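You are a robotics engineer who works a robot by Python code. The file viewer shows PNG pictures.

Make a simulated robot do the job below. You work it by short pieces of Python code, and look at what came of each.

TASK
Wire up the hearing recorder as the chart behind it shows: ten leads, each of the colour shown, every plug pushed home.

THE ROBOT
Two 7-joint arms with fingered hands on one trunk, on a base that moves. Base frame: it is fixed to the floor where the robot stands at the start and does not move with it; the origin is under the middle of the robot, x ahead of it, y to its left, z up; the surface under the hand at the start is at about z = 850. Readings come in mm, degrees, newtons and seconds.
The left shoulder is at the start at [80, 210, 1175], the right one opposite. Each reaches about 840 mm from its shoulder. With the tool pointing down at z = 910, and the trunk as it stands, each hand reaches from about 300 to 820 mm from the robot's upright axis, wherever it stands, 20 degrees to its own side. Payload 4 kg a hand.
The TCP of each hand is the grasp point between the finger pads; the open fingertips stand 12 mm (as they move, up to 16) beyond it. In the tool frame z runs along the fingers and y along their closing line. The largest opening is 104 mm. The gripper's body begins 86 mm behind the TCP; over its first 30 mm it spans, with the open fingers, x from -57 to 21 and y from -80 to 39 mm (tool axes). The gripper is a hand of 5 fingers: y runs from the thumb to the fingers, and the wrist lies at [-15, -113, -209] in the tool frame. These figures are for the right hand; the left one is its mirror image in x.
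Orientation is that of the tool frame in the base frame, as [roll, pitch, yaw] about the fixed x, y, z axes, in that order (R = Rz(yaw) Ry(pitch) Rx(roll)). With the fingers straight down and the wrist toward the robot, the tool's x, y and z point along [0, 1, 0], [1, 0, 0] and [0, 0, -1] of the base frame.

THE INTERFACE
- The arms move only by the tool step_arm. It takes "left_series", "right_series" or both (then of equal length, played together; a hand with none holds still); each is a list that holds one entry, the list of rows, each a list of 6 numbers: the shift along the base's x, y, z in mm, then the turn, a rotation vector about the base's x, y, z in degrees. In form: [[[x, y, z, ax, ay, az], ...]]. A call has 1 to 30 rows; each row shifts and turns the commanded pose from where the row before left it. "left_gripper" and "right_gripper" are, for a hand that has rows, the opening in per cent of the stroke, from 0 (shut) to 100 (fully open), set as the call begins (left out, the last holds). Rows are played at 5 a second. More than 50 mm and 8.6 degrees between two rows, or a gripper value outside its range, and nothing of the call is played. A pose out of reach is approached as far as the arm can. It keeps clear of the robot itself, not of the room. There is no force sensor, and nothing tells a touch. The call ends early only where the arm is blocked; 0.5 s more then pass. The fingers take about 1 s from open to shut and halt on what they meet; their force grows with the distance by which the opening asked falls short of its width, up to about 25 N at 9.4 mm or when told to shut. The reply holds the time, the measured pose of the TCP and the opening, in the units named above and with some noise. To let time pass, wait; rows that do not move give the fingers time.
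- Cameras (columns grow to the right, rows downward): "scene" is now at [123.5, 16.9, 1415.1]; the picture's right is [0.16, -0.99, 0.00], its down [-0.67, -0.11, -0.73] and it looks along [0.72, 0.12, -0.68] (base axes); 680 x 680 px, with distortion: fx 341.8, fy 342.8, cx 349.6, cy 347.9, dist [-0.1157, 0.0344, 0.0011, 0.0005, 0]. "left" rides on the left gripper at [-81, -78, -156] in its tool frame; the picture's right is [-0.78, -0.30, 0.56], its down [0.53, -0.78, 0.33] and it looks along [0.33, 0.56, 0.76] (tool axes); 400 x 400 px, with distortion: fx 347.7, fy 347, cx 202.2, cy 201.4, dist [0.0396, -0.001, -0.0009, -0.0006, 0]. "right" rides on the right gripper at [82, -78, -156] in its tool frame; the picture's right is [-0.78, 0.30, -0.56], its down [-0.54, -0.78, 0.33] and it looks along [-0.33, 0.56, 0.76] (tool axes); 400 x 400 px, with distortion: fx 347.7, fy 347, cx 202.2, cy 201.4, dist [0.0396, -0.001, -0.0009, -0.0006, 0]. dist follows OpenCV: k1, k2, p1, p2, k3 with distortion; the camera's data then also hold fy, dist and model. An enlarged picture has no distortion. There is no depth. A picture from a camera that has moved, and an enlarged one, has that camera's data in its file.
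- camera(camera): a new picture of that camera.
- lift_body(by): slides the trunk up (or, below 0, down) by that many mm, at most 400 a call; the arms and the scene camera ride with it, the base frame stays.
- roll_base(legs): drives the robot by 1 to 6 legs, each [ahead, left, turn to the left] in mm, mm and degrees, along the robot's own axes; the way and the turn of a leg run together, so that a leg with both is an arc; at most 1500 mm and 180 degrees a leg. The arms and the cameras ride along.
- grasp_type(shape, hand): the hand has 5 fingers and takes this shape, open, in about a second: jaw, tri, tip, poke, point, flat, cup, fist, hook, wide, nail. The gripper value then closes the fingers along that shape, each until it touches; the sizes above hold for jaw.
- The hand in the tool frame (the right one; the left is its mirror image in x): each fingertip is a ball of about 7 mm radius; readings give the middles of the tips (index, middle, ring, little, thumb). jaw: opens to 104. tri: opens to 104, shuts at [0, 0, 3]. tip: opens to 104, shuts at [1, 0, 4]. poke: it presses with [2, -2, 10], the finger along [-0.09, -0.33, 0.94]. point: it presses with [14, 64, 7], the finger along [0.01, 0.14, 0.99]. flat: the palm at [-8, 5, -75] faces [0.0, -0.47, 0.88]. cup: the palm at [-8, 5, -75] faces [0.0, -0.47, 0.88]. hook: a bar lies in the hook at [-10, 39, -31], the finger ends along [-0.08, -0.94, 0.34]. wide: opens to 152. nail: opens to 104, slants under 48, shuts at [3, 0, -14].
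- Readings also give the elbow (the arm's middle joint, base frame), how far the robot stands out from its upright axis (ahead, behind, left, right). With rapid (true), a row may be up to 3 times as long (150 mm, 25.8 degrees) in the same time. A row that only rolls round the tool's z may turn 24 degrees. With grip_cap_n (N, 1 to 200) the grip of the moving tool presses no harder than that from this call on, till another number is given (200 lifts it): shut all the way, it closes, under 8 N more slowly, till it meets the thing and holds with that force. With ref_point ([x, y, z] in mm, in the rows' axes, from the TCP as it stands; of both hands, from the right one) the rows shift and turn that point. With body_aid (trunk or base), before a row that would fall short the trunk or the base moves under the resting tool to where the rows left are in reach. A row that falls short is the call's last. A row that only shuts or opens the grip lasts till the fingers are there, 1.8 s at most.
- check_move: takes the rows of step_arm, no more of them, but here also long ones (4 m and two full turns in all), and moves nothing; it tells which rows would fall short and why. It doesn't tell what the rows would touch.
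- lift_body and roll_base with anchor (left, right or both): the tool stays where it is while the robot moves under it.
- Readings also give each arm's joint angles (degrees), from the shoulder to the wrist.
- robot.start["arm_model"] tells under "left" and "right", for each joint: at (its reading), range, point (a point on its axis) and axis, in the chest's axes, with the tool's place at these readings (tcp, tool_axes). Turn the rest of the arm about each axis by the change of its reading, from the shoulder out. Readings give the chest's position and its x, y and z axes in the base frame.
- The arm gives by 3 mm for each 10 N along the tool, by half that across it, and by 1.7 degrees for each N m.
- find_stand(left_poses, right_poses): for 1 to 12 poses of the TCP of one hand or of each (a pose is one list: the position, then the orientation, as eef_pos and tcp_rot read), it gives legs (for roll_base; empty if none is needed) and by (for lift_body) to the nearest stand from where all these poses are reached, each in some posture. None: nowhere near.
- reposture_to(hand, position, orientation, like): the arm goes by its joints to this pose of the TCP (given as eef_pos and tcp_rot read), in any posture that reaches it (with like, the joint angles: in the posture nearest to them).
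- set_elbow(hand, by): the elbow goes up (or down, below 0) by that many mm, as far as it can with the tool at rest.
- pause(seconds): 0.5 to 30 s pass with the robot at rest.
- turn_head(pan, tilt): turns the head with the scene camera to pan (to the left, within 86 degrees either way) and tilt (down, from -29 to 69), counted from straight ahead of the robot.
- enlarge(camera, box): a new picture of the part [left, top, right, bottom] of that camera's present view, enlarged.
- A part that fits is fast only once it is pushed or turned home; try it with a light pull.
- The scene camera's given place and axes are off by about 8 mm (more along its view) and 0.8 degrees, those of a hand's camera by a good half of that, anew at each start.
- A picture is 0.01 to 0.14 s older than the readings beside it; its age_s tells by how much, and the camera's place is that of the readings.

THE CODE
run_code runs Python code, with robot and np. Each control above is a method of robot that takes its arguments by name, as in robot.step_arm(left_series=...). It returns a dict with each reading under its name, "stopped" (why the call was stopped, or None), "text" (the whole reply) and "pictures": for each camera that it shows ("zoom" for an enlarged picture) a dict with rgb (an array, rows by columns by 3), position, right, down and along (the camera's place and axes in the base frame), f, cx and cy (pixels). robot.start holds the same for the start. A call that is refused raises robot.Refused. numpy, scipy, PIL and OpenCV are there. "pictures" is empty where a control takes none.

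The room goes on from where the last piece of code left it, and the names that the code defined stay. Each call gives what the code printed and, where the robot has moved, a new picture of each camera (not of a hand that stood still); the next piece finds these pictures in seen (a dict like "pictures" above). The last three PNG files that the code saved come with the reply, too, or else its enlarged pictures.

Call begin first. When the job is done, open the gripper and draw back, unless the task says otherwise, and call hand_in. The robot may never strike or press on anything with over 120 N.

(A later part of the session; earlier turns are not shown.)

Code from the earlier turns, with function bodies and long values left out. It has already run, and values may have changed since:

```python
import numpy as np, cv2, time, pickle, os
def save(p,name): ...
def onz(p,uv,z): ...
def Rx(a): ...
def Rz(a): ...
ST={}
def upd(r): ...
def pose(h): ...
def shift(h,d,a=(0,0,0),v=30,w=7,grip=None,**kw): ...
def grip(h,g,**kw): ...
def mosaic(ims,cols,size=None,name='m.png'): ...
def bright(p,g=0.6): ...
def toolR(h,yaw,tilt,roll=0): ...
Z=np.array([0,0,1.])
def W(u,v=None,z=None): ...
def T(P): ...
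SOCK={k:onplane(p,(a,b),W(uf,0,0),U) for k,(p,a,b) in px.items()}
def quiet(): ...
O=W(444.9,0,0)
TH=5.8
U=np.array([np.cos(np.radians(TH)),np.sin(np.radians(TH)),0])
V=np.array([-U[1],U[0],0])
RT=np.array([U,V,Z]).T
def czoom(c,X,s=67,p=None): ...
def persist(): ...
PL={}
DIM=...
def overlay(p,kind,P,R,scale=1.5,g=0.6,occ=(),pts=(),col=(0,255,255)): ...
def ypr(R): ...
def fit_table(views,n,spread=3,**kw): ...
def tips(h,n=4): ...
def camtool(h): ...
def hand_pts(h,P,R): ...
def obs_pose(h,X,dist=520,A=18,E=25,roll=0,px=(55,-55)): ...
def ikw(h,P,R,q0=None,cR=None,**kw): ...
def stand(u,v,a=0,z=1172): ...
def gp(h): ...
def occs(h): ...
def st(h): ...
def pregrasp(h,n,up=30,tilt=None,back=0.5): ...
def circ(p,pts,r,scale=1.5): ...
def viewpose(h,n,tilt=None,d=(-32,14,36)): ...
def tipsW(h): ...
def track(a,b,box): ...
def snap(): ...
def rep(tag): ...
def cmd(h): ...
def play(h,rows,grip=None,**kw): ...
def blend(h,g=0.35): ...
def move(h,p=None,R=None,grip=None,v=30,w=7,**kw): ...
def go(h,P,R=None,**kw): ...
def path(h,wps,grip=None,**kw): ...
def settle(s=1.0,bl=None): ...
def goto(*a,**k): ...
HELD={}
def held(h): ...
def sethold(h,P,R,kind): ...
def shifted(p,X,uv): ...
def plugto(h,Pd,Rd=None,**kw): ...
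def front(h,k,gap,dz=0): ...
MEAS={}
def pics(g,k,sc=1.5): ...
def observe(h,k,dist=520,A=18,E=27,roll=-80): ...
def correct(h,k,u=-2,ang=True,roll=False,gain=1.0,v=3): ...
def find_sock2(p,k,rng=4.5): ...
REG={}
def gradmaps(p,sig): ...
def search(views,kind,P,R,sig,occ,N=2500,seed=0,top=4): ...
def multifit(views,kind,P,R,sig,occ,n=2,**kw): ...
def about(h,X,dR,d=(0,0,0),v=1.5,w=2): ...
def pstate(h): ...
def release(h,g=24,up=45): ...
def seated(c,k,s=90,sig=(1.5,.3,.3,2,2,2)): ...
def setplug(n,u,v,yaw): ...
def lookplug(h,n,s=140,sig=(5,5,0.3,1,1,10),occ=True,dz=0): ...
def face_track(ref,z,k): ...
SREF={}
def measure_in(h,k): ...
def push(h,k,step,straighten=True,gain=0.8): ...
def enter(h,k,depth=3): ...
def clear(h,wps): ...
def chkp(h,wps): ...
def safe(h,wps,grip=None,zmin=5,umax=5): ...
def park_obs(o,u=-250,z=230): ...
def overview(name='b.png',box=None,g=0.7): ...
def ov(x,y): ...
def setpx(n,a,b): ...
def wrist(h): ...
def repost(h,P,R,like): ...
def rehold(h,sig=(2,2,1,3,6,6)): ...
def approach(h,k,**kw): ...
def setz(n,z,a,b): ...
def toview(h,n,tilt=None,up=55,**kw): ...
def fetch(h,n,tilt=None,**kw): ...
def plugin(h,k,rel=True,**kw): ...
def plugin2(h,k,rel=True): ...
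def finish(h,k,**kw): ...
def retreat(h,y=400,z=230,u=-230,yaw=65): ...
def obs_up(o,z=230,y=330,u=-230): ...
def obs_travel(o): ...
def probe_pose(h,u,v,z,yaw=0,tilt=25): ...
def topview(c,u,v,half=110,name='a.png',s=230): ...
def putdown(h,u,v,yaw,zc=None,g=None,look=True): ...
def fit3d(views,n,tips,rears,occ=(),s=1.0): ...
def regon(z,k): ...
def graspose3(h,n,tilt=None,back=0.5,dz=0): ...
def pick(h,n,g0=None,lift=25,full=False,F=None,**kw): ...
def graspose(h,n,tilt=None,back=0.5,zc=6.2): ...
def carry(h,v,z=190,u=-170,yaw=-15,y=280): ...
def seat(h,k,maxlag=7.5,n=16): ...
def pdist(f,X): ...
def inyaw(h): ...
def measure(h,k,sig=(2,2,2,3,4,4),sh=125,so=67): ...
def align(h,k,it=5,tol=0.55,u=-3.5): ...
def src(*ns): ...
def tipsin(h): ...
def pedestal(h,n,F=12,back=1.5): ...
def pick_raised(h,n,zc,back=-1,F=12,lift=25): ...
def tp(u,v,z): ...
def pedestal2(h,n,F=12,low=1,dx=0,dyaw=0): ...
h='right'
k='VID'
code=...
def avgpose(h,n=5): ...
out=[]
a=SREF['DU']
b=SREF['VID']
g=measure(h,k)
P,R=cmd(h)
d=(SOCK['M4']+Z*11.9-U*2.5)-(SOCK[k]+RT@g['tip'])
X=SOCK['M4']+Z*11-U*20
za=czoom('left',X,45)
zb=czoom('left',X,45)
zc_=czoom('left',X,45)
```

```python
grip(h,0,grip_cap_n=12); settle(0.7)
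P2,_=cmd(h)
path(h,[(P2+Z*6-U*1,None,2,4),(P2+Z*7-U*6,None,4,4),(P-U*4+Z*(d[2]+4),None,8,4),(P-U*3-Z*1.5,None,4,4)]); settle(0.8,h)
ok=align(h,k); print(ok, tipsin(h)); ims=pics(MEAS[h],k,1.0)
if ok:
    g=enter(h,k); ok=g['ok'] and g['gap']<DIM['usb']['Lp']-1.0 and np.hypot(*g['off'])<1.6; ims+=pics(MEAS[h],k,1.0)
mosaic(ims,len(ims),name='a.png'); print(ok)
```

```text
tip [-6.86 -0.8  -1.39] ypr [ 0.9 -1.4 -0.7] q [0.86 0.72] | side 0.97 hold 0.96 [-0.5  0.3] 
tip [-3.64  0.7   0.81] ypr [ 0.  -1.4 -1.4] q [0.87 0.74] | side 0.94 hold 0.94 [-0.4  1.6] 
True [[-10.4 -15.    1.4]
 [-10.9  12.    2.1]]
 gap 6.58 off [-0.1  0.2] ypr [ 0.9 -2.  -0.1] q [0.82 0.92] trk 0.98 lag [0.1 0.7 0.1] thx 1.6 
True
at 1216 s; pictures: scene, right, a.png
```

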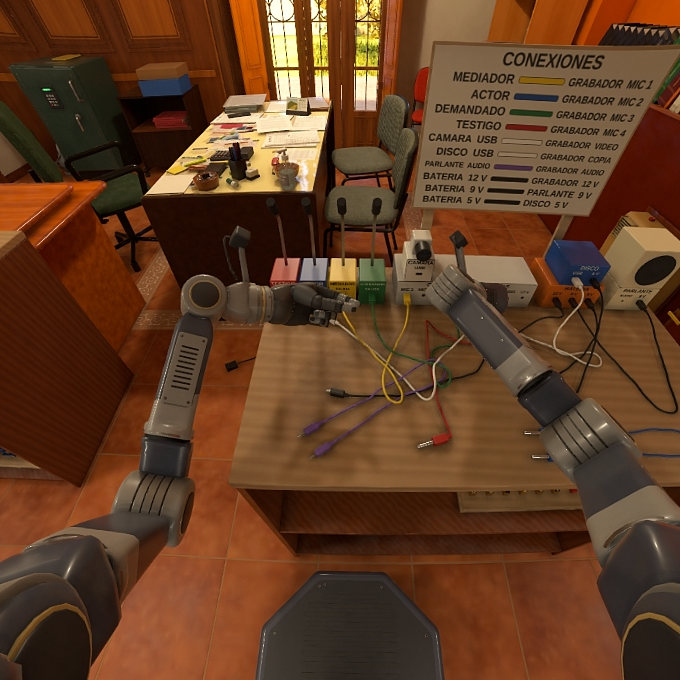

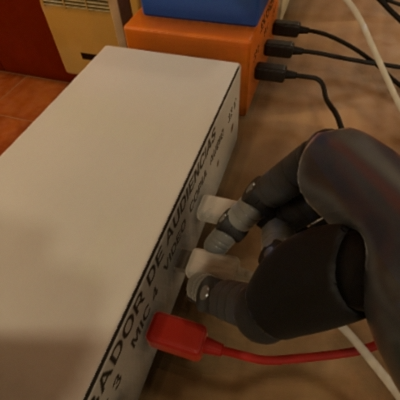

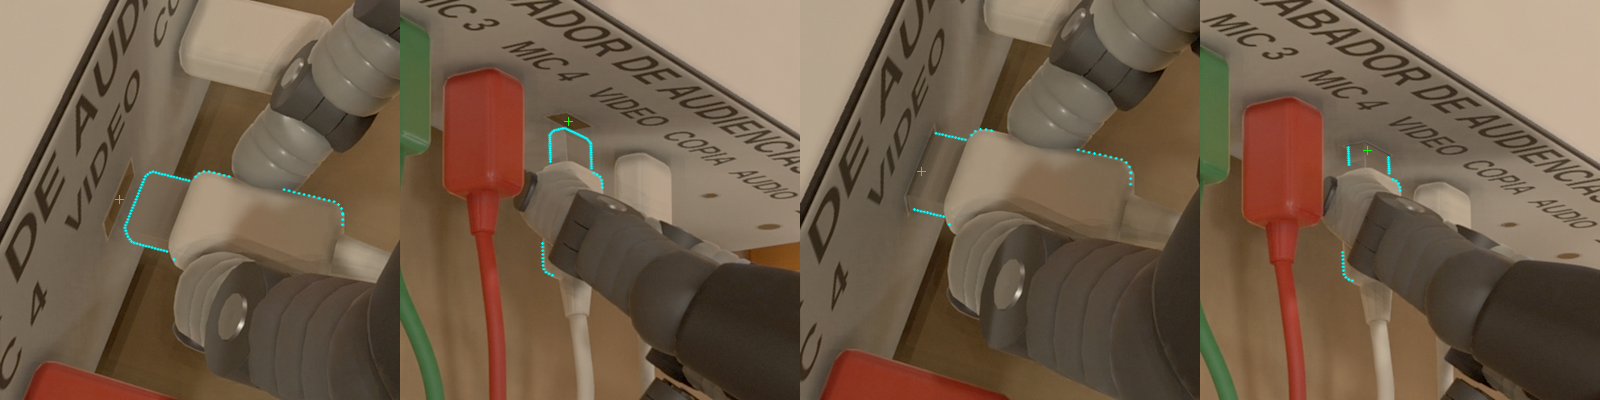

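```python
grip(h,0,grip_cap_n=15); settle(0.5); g=measure_in(h,k); ims=pics(MEAS[h],k,1.0); ok=seat(h,k); ims+=pics(MEAS[h],k,1.0)
mosaic(ims,len(ims),name='a.png'); print(ok)
if ok: finish(h,k)
```

```text
gap 8.87 off [ 0.6 -3.9] ypr [ 5.2 -3.9 -0.5] q [0.6  0.52] trk 0.95 lag [1.5 0.9 0.9] thx -2.1 
 gap 20.90 off [-0.1 -1.4] ypr [ 0.7 -4.7 -0.6] q [0.6 0.4] trk 0.91 lag [0.1 0.5 1.1] thx -3.9 
 gap 11.14 off [-0.2 -1.1] ypr [ 0.9 -3.2 -0.8] q [0.59 0.48] trk 0.92 lag [0.5 0.4 1.4] thx -2.8 
 gap 5.92 off [ 0.4 -2.8] ypr [ 5.3 -4.1 -0.8] q [0.38 0.4 ] trk 0.91 lag [-1.1 -0.4  1.2] thx -2.8 
 gap 2.58 off [ 0.3 -1.4] ypr [ 3.  -3.6 -1.1] q [0.33 0.51] trk 0.87 lag [-1.5  0.5  1.7] thx -2.8 BAD
halt
False
at 1225 s; pictures: scene, right, a.png
```

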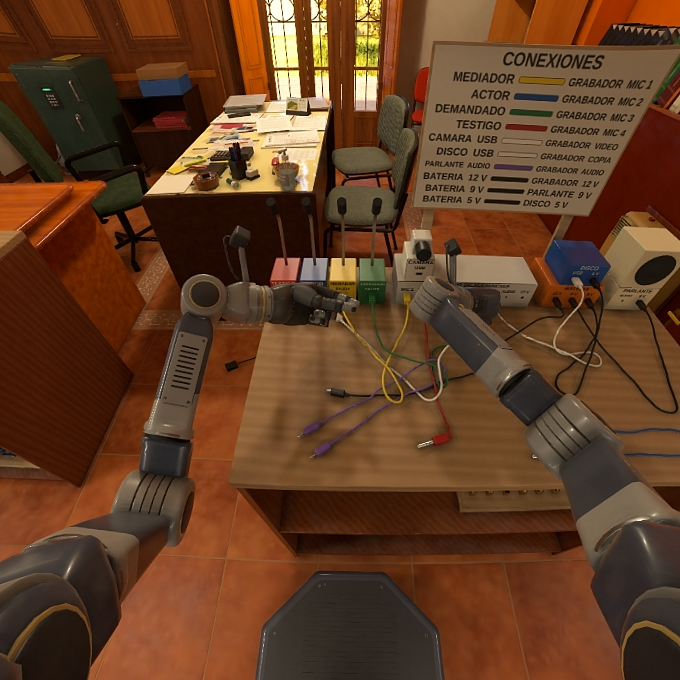

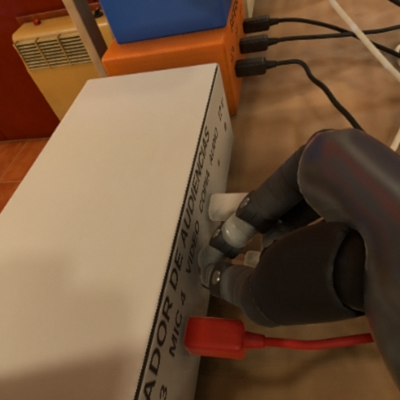

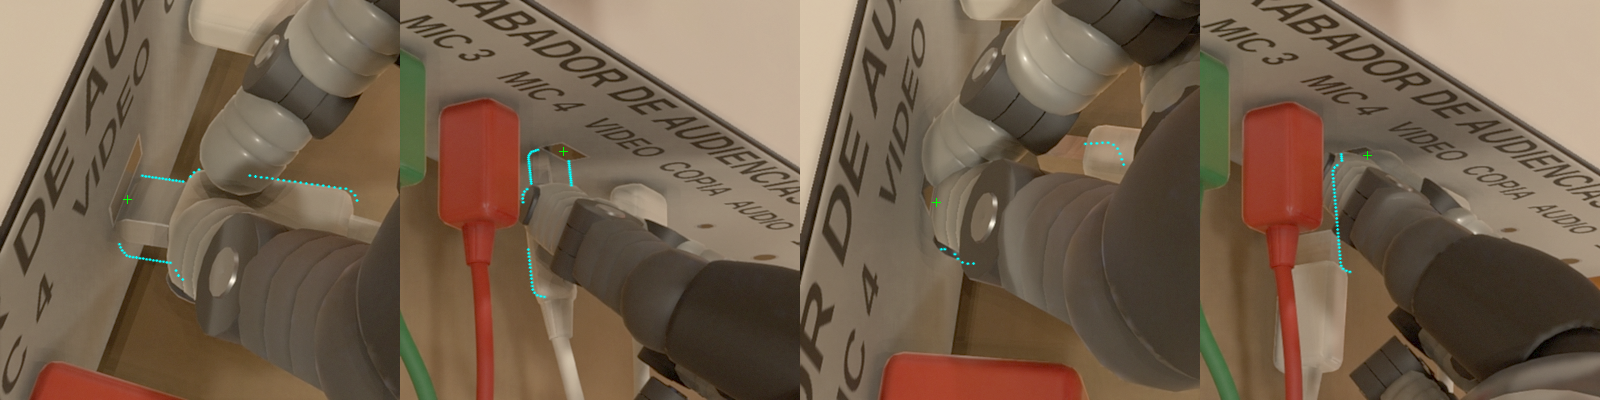

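```python
P,R=cmd(h); path(h,[(P-U*15+Z*3,None,3,4),(P-U*40+Z*35,None,8,4)]); HELD.pop(h); grip(h,28,grip_cap_n=200)
safe(h,[(W(-95,20,55),toolR(h,TH,40,-2),12,4)]); settle(0.8,h); st(h)
z1=czoom(h,W(-45,10,5),170); z2=czoom('left',W(-45,10,5),80); mosaic([bright(z1),bright(z2)],2,size=600,name='a.png')
```

```text
right tcp [-95.9  19.7  56.2] w 31.3 q [ 30.  50. -64.  80.  -9. -94. 130.] elb [-471.  -38.  120.]
at 1231 s; pictures: scene, right, a.png
```

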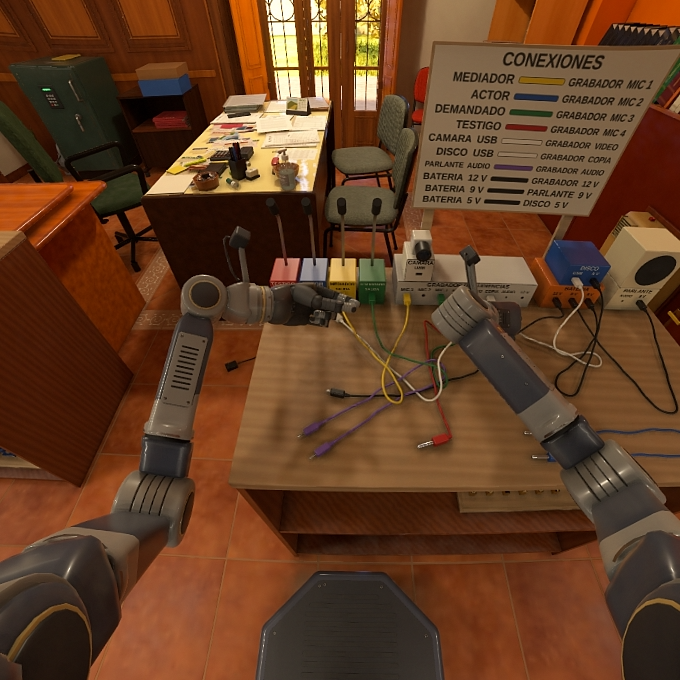

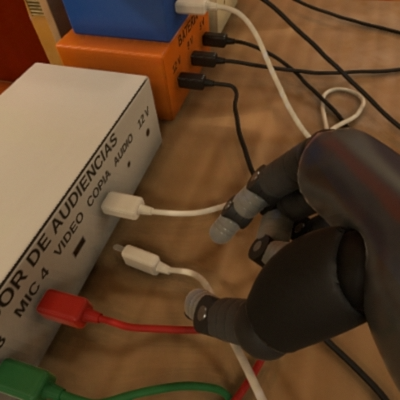

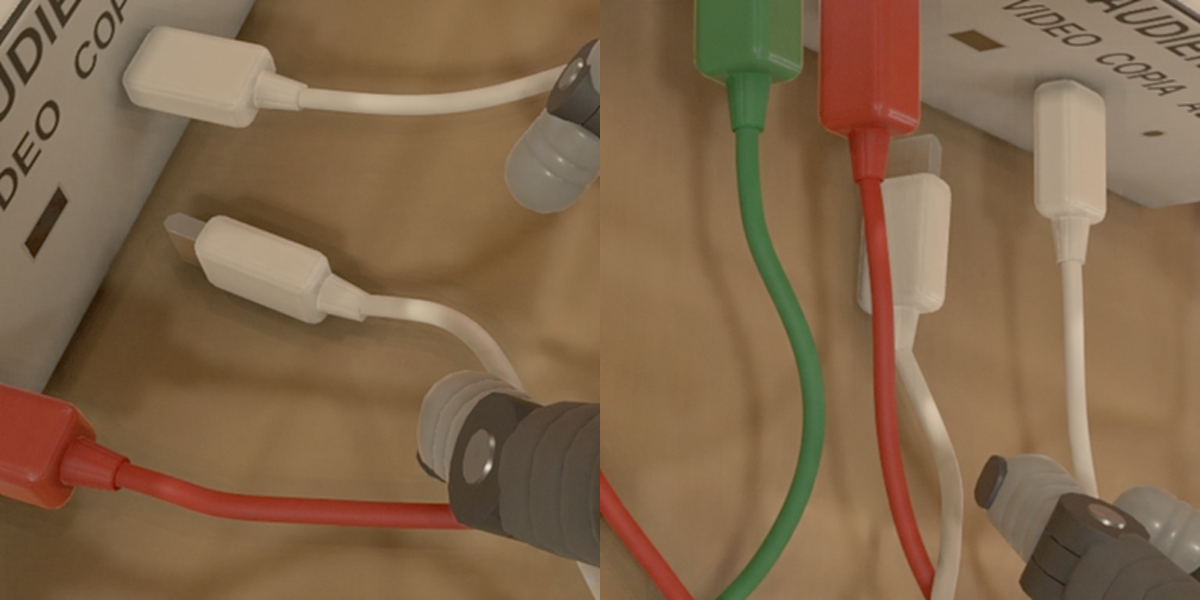

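```python
R0=Rz(TH-12)@Rx(90); C=W(-33,6,8.25); best=None
for du,dv in [(0,0),(4,0),(-4,0),(0,4),(0,-4)]:
    f=multifit([z1],'usb',C+du*U+dv*V+R0[:,0]*13.4,R0,(4,0.3,4,3,10,2),occs(h))
    if best is None or f['sc']>best['sc']: best=f
f=best; Cc=f['P']-f['R'][:,0]*13.4; print(T(Cc),ypr(f['R']),f['q']); save(overlay(z1,'usb',f['P'],f['R']),'a.png')
```

```text
[-37.1    6.64   8.24] [-7.84 -1.05 90.65] [0.88]
at 1231 s; pictures: a.png
```

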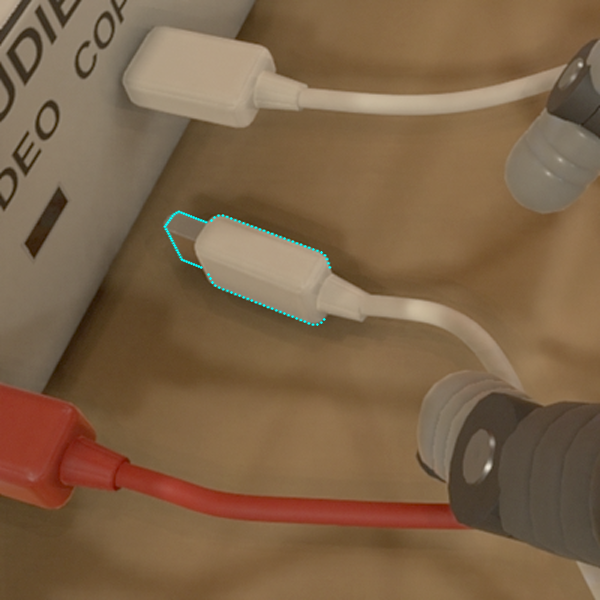

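```python
PL['wl2'].update(P=Cc,yaw=TH-7.8)
P,R=graspose(h,'wl2',zc=8.5)
safe(h,[(P+Z*25-U*20,R,10,4),(P+Z*8-U*5,R,5,4),(P,R,2,4)],grip=19,zmin=-5,umax=12); settle(0.5)
grip(h,0,grip_cap_n=8); settle(0.7); za=czoom(h,Cc,130)
R2=toolR(h,TH-5,40,36); C2=W(-68,24,16)
safe(h,[(P+Z*8,R,4,4),(C2-R@gp(h),R,6,4),(C2-R2@gp(h),R2,5,5)],zmin=-5,umax=12); settle(0.5); zb=czoom(h,C2,130)
grip(h,30,grip_cap_n=200); settle(0.6)
safe(h,[(C2-R2@gp(h)+Z*22-U*10,R2,6,4),(W(-105,28,45),toolR(h,TH-5,40,-2),10,6)],zmin=-5,umax=12); settle(0.8,h); zc_=czoom(h,W(-66,14,5),170)
mosaic([bright(za),bright(zb),bright(zc_)],3,size=480,name='a.png')
```

```text
at 1248 s; pictures: scene, right, a.png
```

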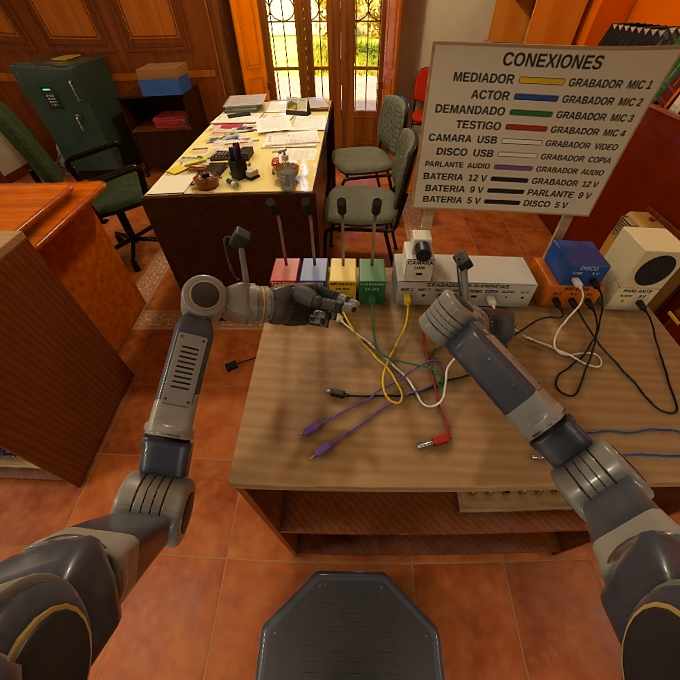

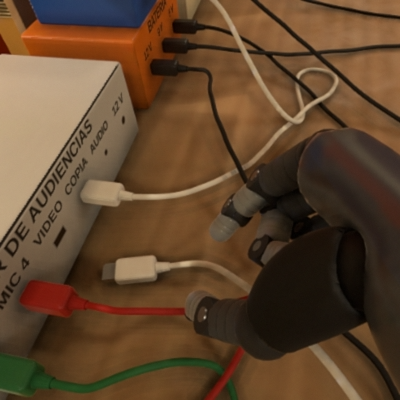

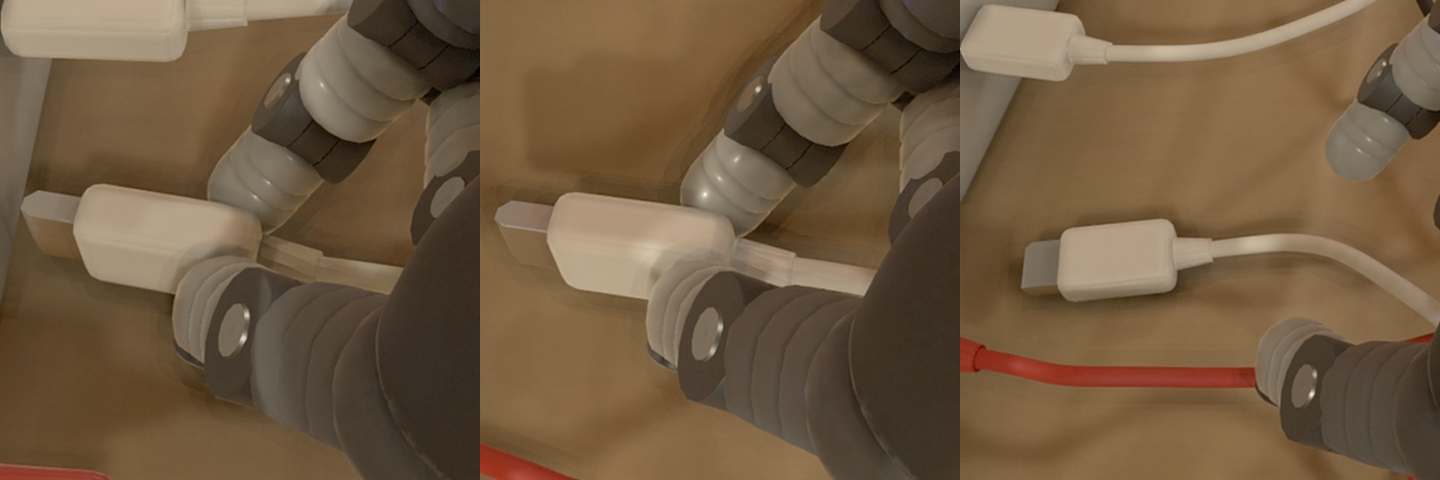

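```python
A=T(onz(zc_,((1117-960)/1.2,260/1.2),O[2]+8)); B=T(onz(zc_,((1025-960)/1.2,266/1.2),O[2]+6)); print(A,B)
setplug('wl2',A[0],A[1],np.degrees(np.arctan2(B[1]-A[1],B[0]-A[0])))
f=lookplug(h,'wl2'); P,R=viewpose(h,'wl2'); safe(h,[(P,R,10,5)],grip=25); settle(0.8,h); f=lookplug(h,'wl2'); ims=[f['im']]
if f['ok']: ims.append(pick(h,'wl2',zc=5.5,F=9,g0=25,lift=40,back=1.5))
mosaic(ims,len(ims),name='a.png')
```

```text
[-49.19  23.63   8.  ] [-26.97  28.1    6.  ]
wl2 C [-48.   21.8   4.6] ypr [16.4 -0.1  0.3] q [0.96] [156] moved [ 1.2 -1.8 -0.1]
wl2 C [-46.3  20.4   4.7] ypr [16.4  0.1 -0. ] q [0.9] [156] moved [ 1.7 -1.4  0. ]
picked: z lag 0.4 w 6.0 ypr [17.  -1.2  0.9] q [0.93] tips in plug [[-14.0, -17.3, 1.0], [-12.1, 10.1, 0.6]] tool [-0.3, 12.1, 4.9] [0.1, -15.4, 4.0]
at 1257 s; pictures: scene, right, a.png
```

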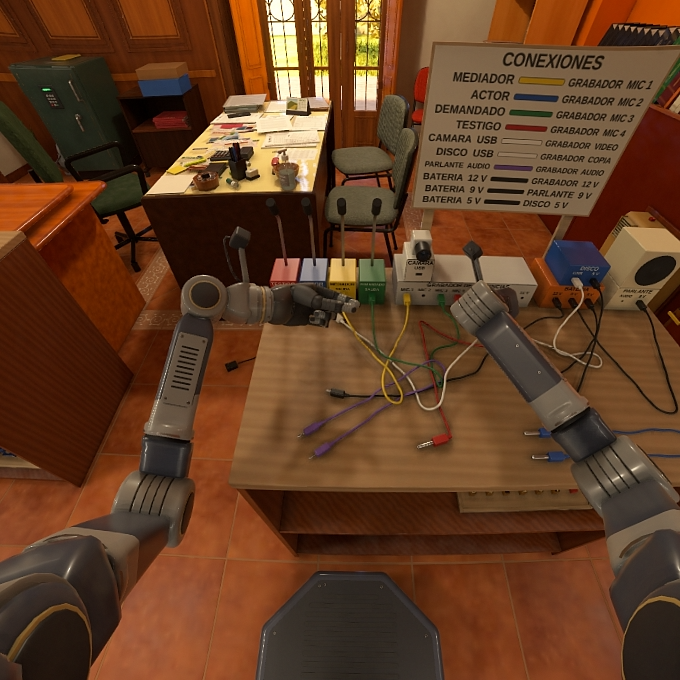

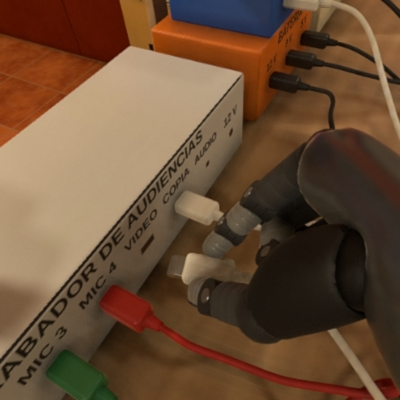

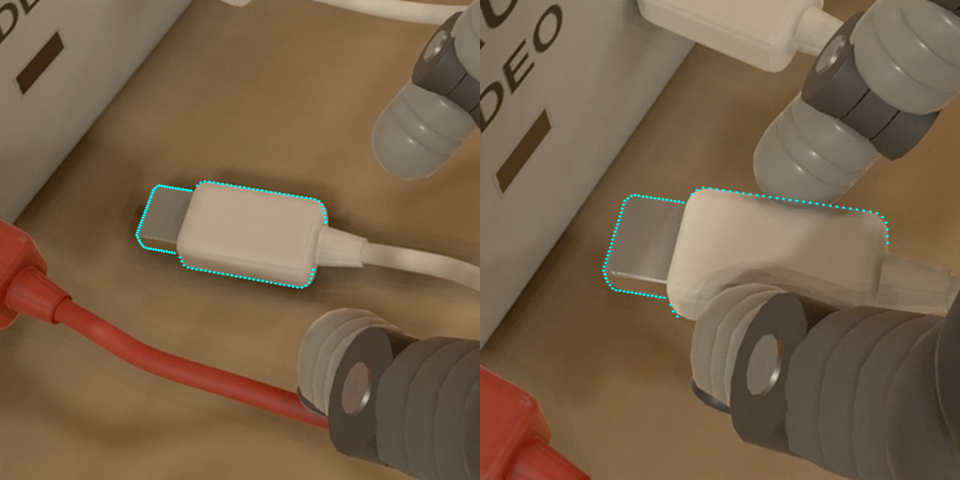

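```python
P,R=plugto(h,front(h,k,22,8)); P2,_=plugto(h,front(h,k,7)); safe(h,[(P,R,8,4),(P2,R,4,4)],umax=12); settle(0.8,h)
ok=align(h,k); print(ok,tipsin(h).tolist(),ST[h+'_fingertips'][0],ST[h+'_fingertips'][4]); g=MEAS[h]
mosaic(pics(g,k,1.5),2,name='a.png'); save(bright(czoom('left',SOCK[k]-U*22,40)),'b.png')
```

```text
tip [-5.25 -5.06 -1.05] ypr [-1.8 -0.3 -0.7] q [0.79 0.71] | side 0.95 hold 0.95 [-0.9  2.4] 
tip [-3.41 -0.42 -0.21] ypr [-2.1 -1.5 -1. ] q [0.91 0.74] | side 0.94 hold 0.93 [-1.4  2.2] 
True [[-14.6, -16.2, 3.8], [-13.2, 10.9, 4.6]] [-0.3, 12.1, 4.9] [1.1, -15.0, 4.0]
at 1262 s; pictures: scene, right, a.png, b.png
```

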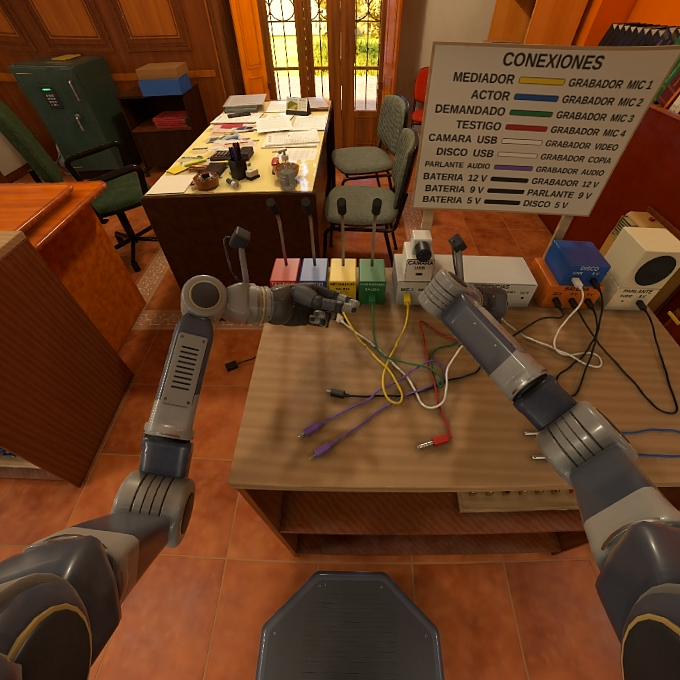

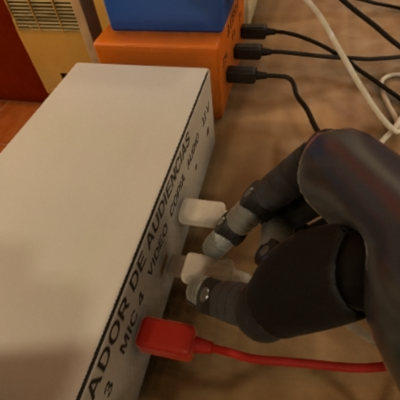

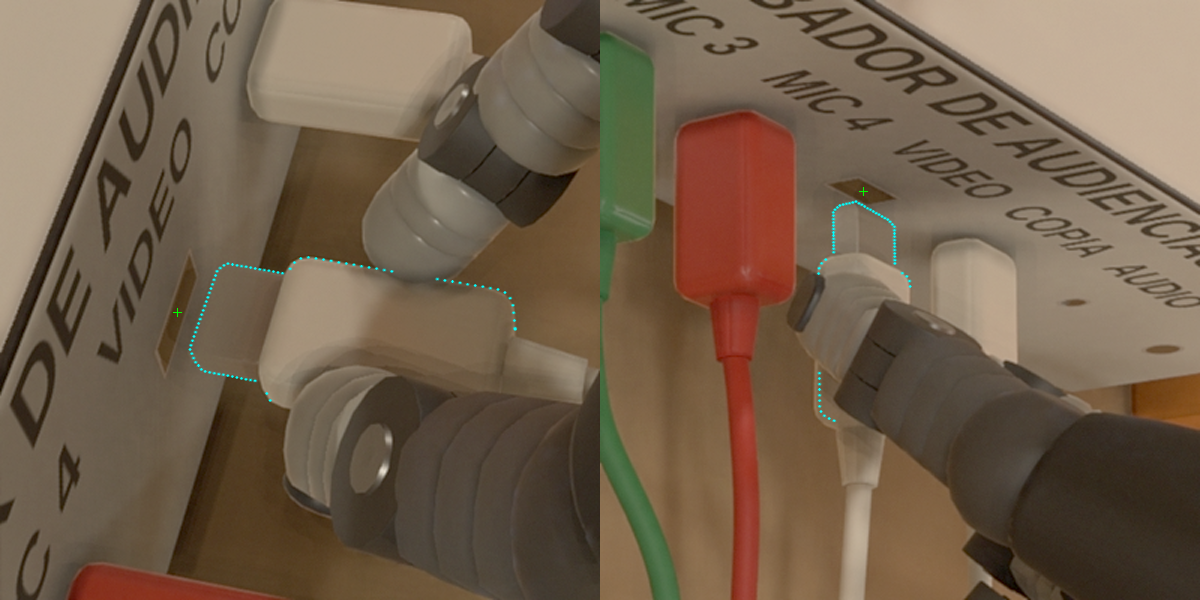

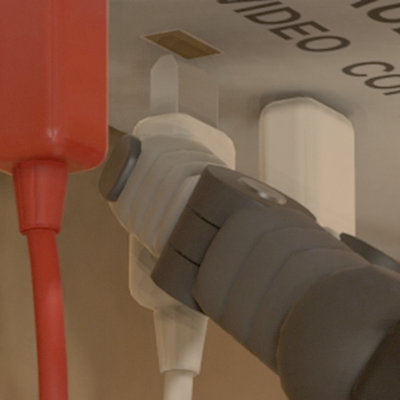

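```python
correct(h,k,-3.5,ang=True,roll=True); settle(0.8); g=measure(h,k); P,R=cmd(h)
d=(SOCK['M4']+Z*11.9-U*2.0)-(SOCK[k]+RT@g['tip']); print((d@RT).round(1))
path(h,[(P-U*4+Z*(d[2]+5),None,5,4),(P-U*4+V*(d@V)+Z*(d[2]+5),None,8,4),(P+d+Z*3,None,3,4),(P+d,None,1.5,4)]); settle(0.6)
X=SOCK['M4']+Z*11-U*20; za=czoom('left',X,45)
grip(h,0,grip_cap_n=1); settle(0.6); zb=czoom('left',X,45)
shift(h,-Z*4.6,v=1.0); settle(0.8); zc_=czoom('left',X,45)
mosaic([bright(za),bright(zb),bright(zc_)],3,size=520,name='a.png')
```

```text
tip [-3.46  0.26  0.38] ypr [-0.2 -0.  -0.3] q [0.93 0.74] | side 0.95 hold 0.95 [0.3 1.1] 
[ 1.5 39.7 11.5]
at 1270 s; pictures: scene, right, a.png
```

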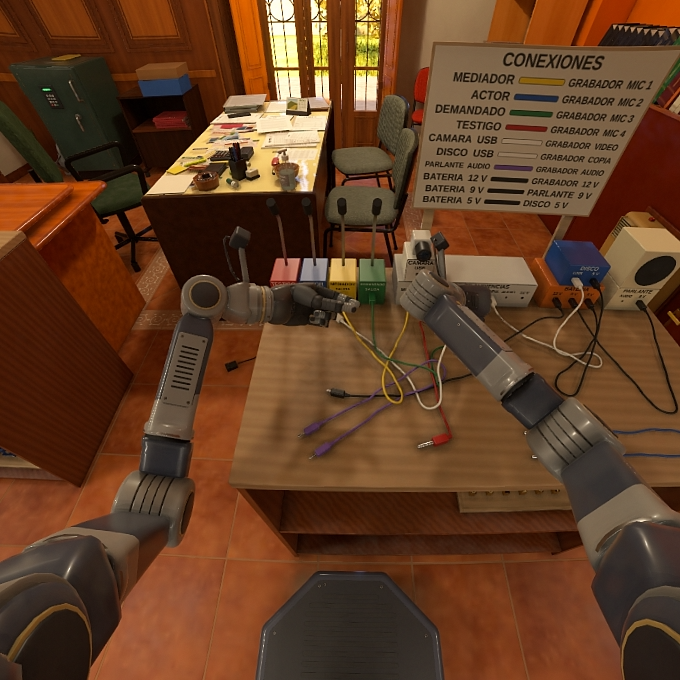

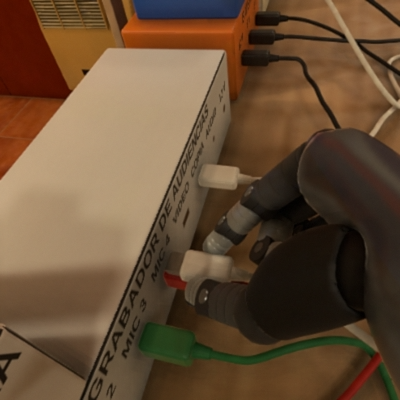

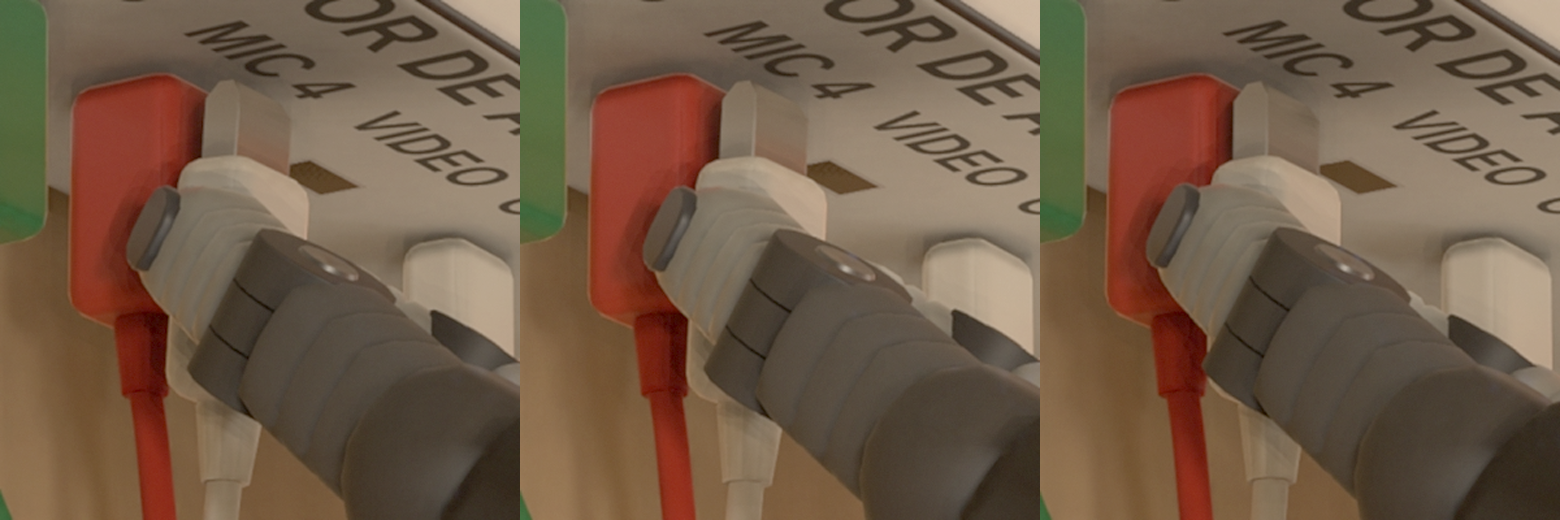

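```python
print(((pose(h)[0]-cmd(h)[0])@RT).round(1),ST[h+'_gripper_width'])
shift(h,-Z*1.5,v=1.0); settle(0.8); za=czoom('left',X,45); print(((pose(h)[0]-cmd(h)[0])@RT).round(1),ST[h+'_gripper_width'])
grip(h,0,grip_cap_n=12); settle(0.8); zb=czoom('left',X,45)
P2,_=cmd(h)
path(h,[(P2+Z*9-U*1,None,2,4)]); settle(0.6); zc_=czoom('left',X,45)
mosaic([bright(za),bright(zb),bright(zc_)],3,size=520,name='a.png')
path(h,[(P2+Z*10-U*6,None,4,4),(P-U*4+Z*(d[2]+4),None,8,4),(P-U*4-Z*3,None,4,4)]); settle(0.8,h)
g=measure(h,k,sig=(2.5,2.5,3,3,4,4)); print(tipsin(h).tolist(),ST[h+'_fingertips'][0],ST[h+'_fingertips'][4]); mosaic(pics(g,k,1.5),2,name='b.png')
```

```text
[-0.4  0.4  2.7] 7.7
[-0.2 -0.4  1.3] 7.7
tip [-7.92  0.17  1.88] ypr [-1.1  1.  -0.6] q [0.7  0.83] | side 0.97 hold 0.98 [-0.3  1.5] 
[[-13.2, -13.5, -1.7], [-13.0, 13.6, -0.5]] [0.7, 10.9, 5.0] [1.5, -16.2, 3.4]
at 1279 s; pictures: scene, right, a.png, b.png
```

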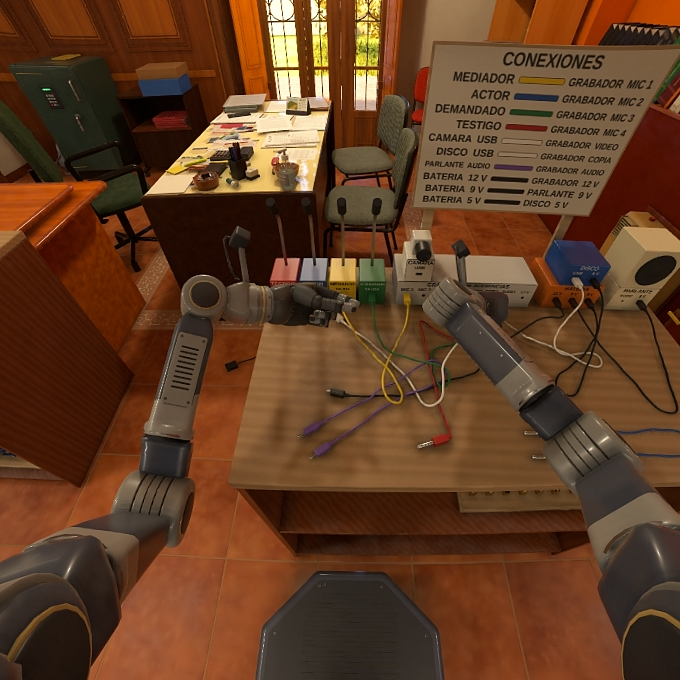

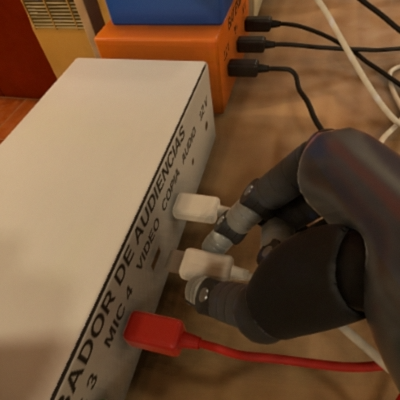

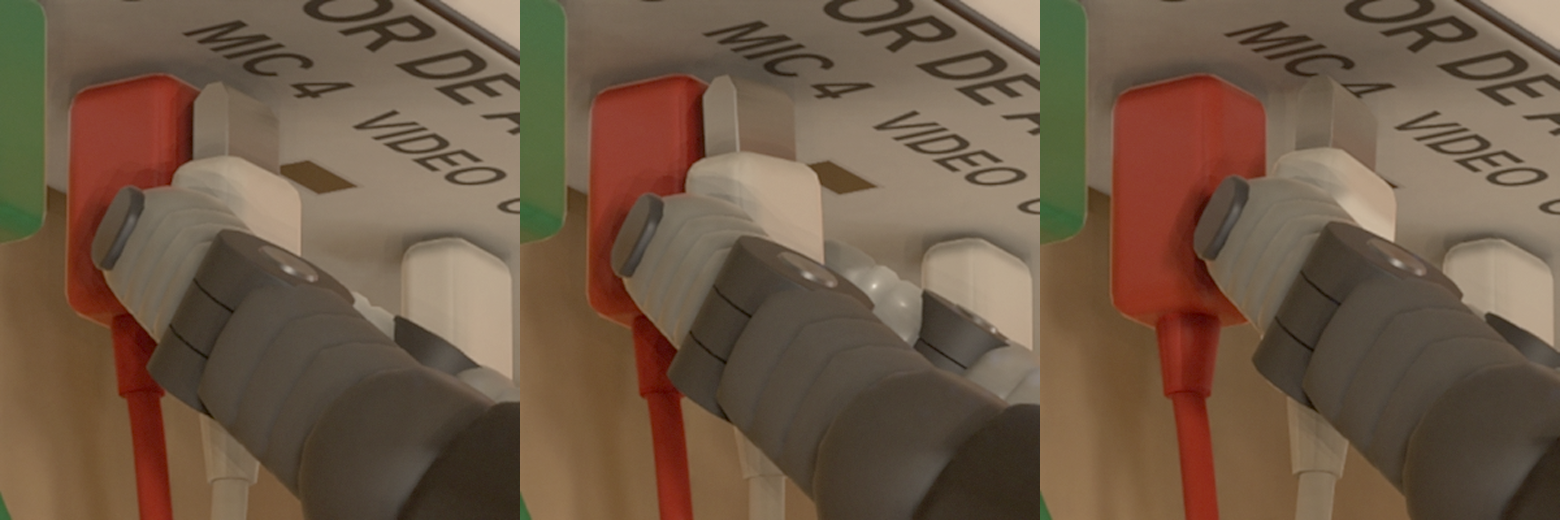

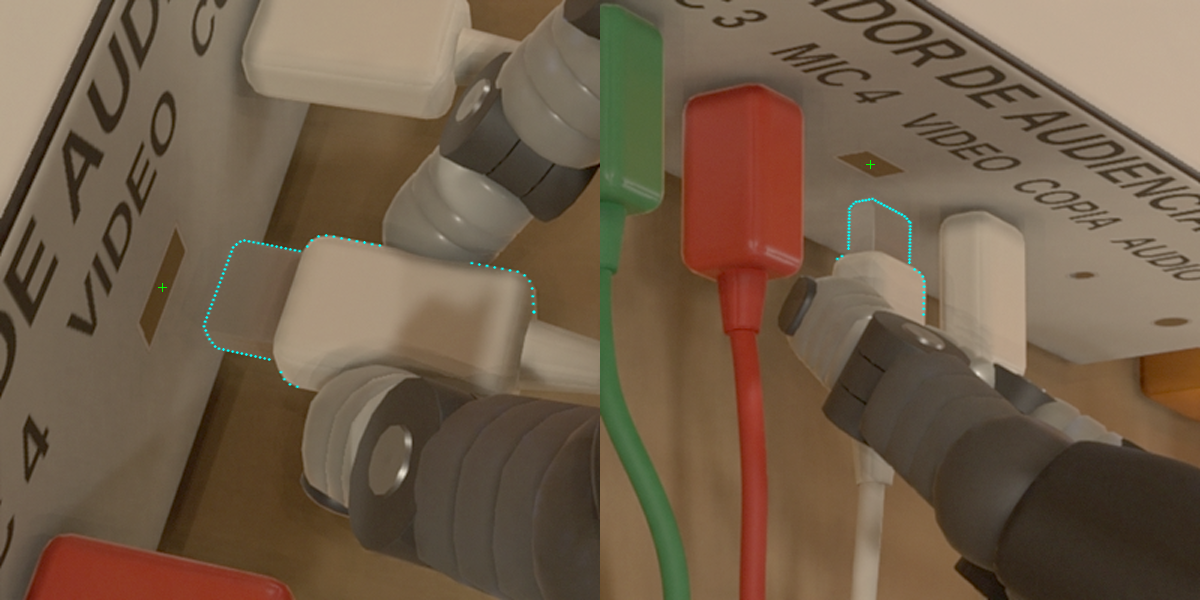

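```python
code='''
def seat(h,k,maxlag=7.5,n=16):
    g=MEAS[h]; Lp=DIM[g['kind']]['Lp']; last=99; ext=0
    for i in range(n):
        if np.hypot(*g['off'])>1.9 or g['gap']>last+1.0 or min(g['q'])<0.5: print('slip?'); return False
        if g['gap']<0.9 and last-g['gap']<0.3 and last<2.0:
            if g['lag'][0]<-4.2 or ext>=2: print('home'); return True
            ext+=1
        if not g['ok'] or g['lag'][0]<-maxlag-(1.5 if g['gap']<1.2 else 0): print('halt'); return False
        last=g['gap']; g=push(h,k,float(np.clip(g['gap']*0.6+1.3,1.6,6 if g['gap']<Lp-6 and Lp>12 else 3.0)),gain=0.7)
    return False
'''
open('lib35.py','w').write(code); exec(code)
ok=plugin2(h,k); print(ok)
```

```text
tip [-7.96  0.15  1.86] ypr [-1.7  0.  -0.9] q [0.71 0.81] | side 0.97 hold 0.98 [-0.3  1.5] 
tip [-3.86 -0.08 -0.28] ypr [-1.4  0.3 -1.8] q [0.94 0.68] | side 0.95 hold 0.93 [-0.  2.] 
 gap 7.42 off [-0.1 -0. ] ypr [-1.  -0.8 -1. ] q [0.89 0.91] trk 0.97 lag [-1.4 -0.5  1. ] thx 0.8 
 gap 6.65 off [-0.  -0.2] ypr [-0.3 -0.6 -1.9] q [0.82 0.98] trk 0.94 lag [-0.9 -0.9  0.2] thx 0.5 
 gap 5.64 off [ 0.  -0.1] ypr [ 0.5  0.2 -2. ] q [0.83 1.  ] trk 0.93 lag [-3.5  0.1  0.2] thx 0.5 
 gap 4.46 off [ 0.2 -0.1] ypr [ 1.2  1.9 -1.2] q [0.84 0.98] trk 0.92 lag [-5.1 -0.6 -0.1] thx 0.1 
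 gap 0.35 off [ 0. -0.] ypr [-0.4  0.7 -1.6] q [0.84 0.9 ] trk 0.93 lag [-3.4  1.3 -0.4] thx 0.6 
 gap 0.07 off [-0.   0.1] ypr [ 0.   0.1 -1.8] q [0.94 1.  ] trk 0.97 lag [-5.6  1.1  0.2] thx 0.6 
home
after release gap 0.32 [ 0.1 -0.  -1.3] [0.96] trk 0.90
True
at 1295 s; pictures: scene, right, a.png
```

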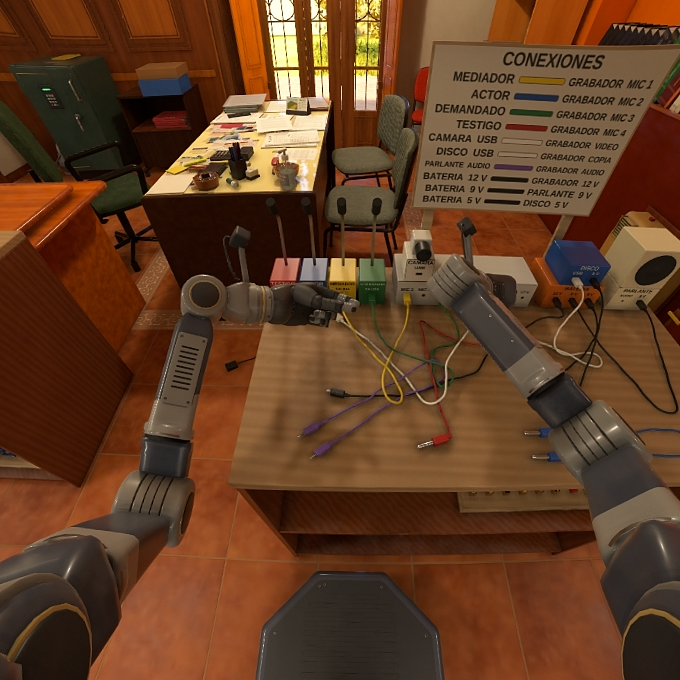

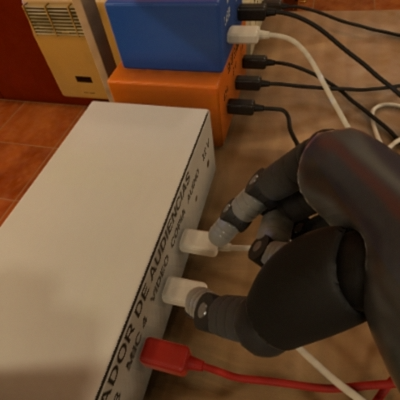

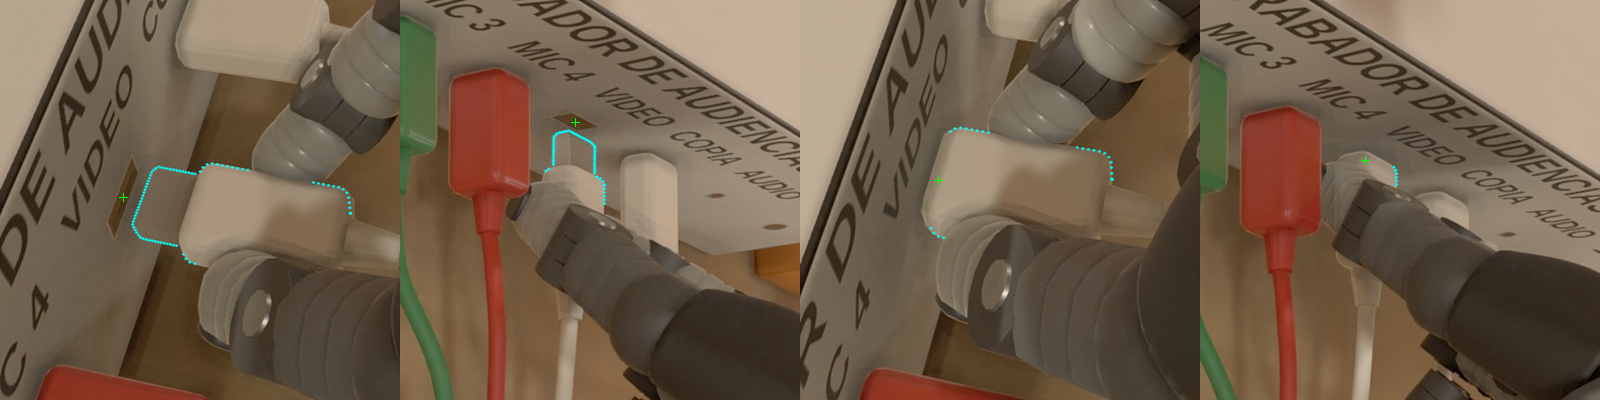

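```python
persist(); retreat('right'); obs_travel('left'); settle(0.8); overview('b.png'); topview('scene',-220,190,half=150,name='a.png')
```

```text
at 1301 s; pictures: scene, right, left, b.png, a.png
```

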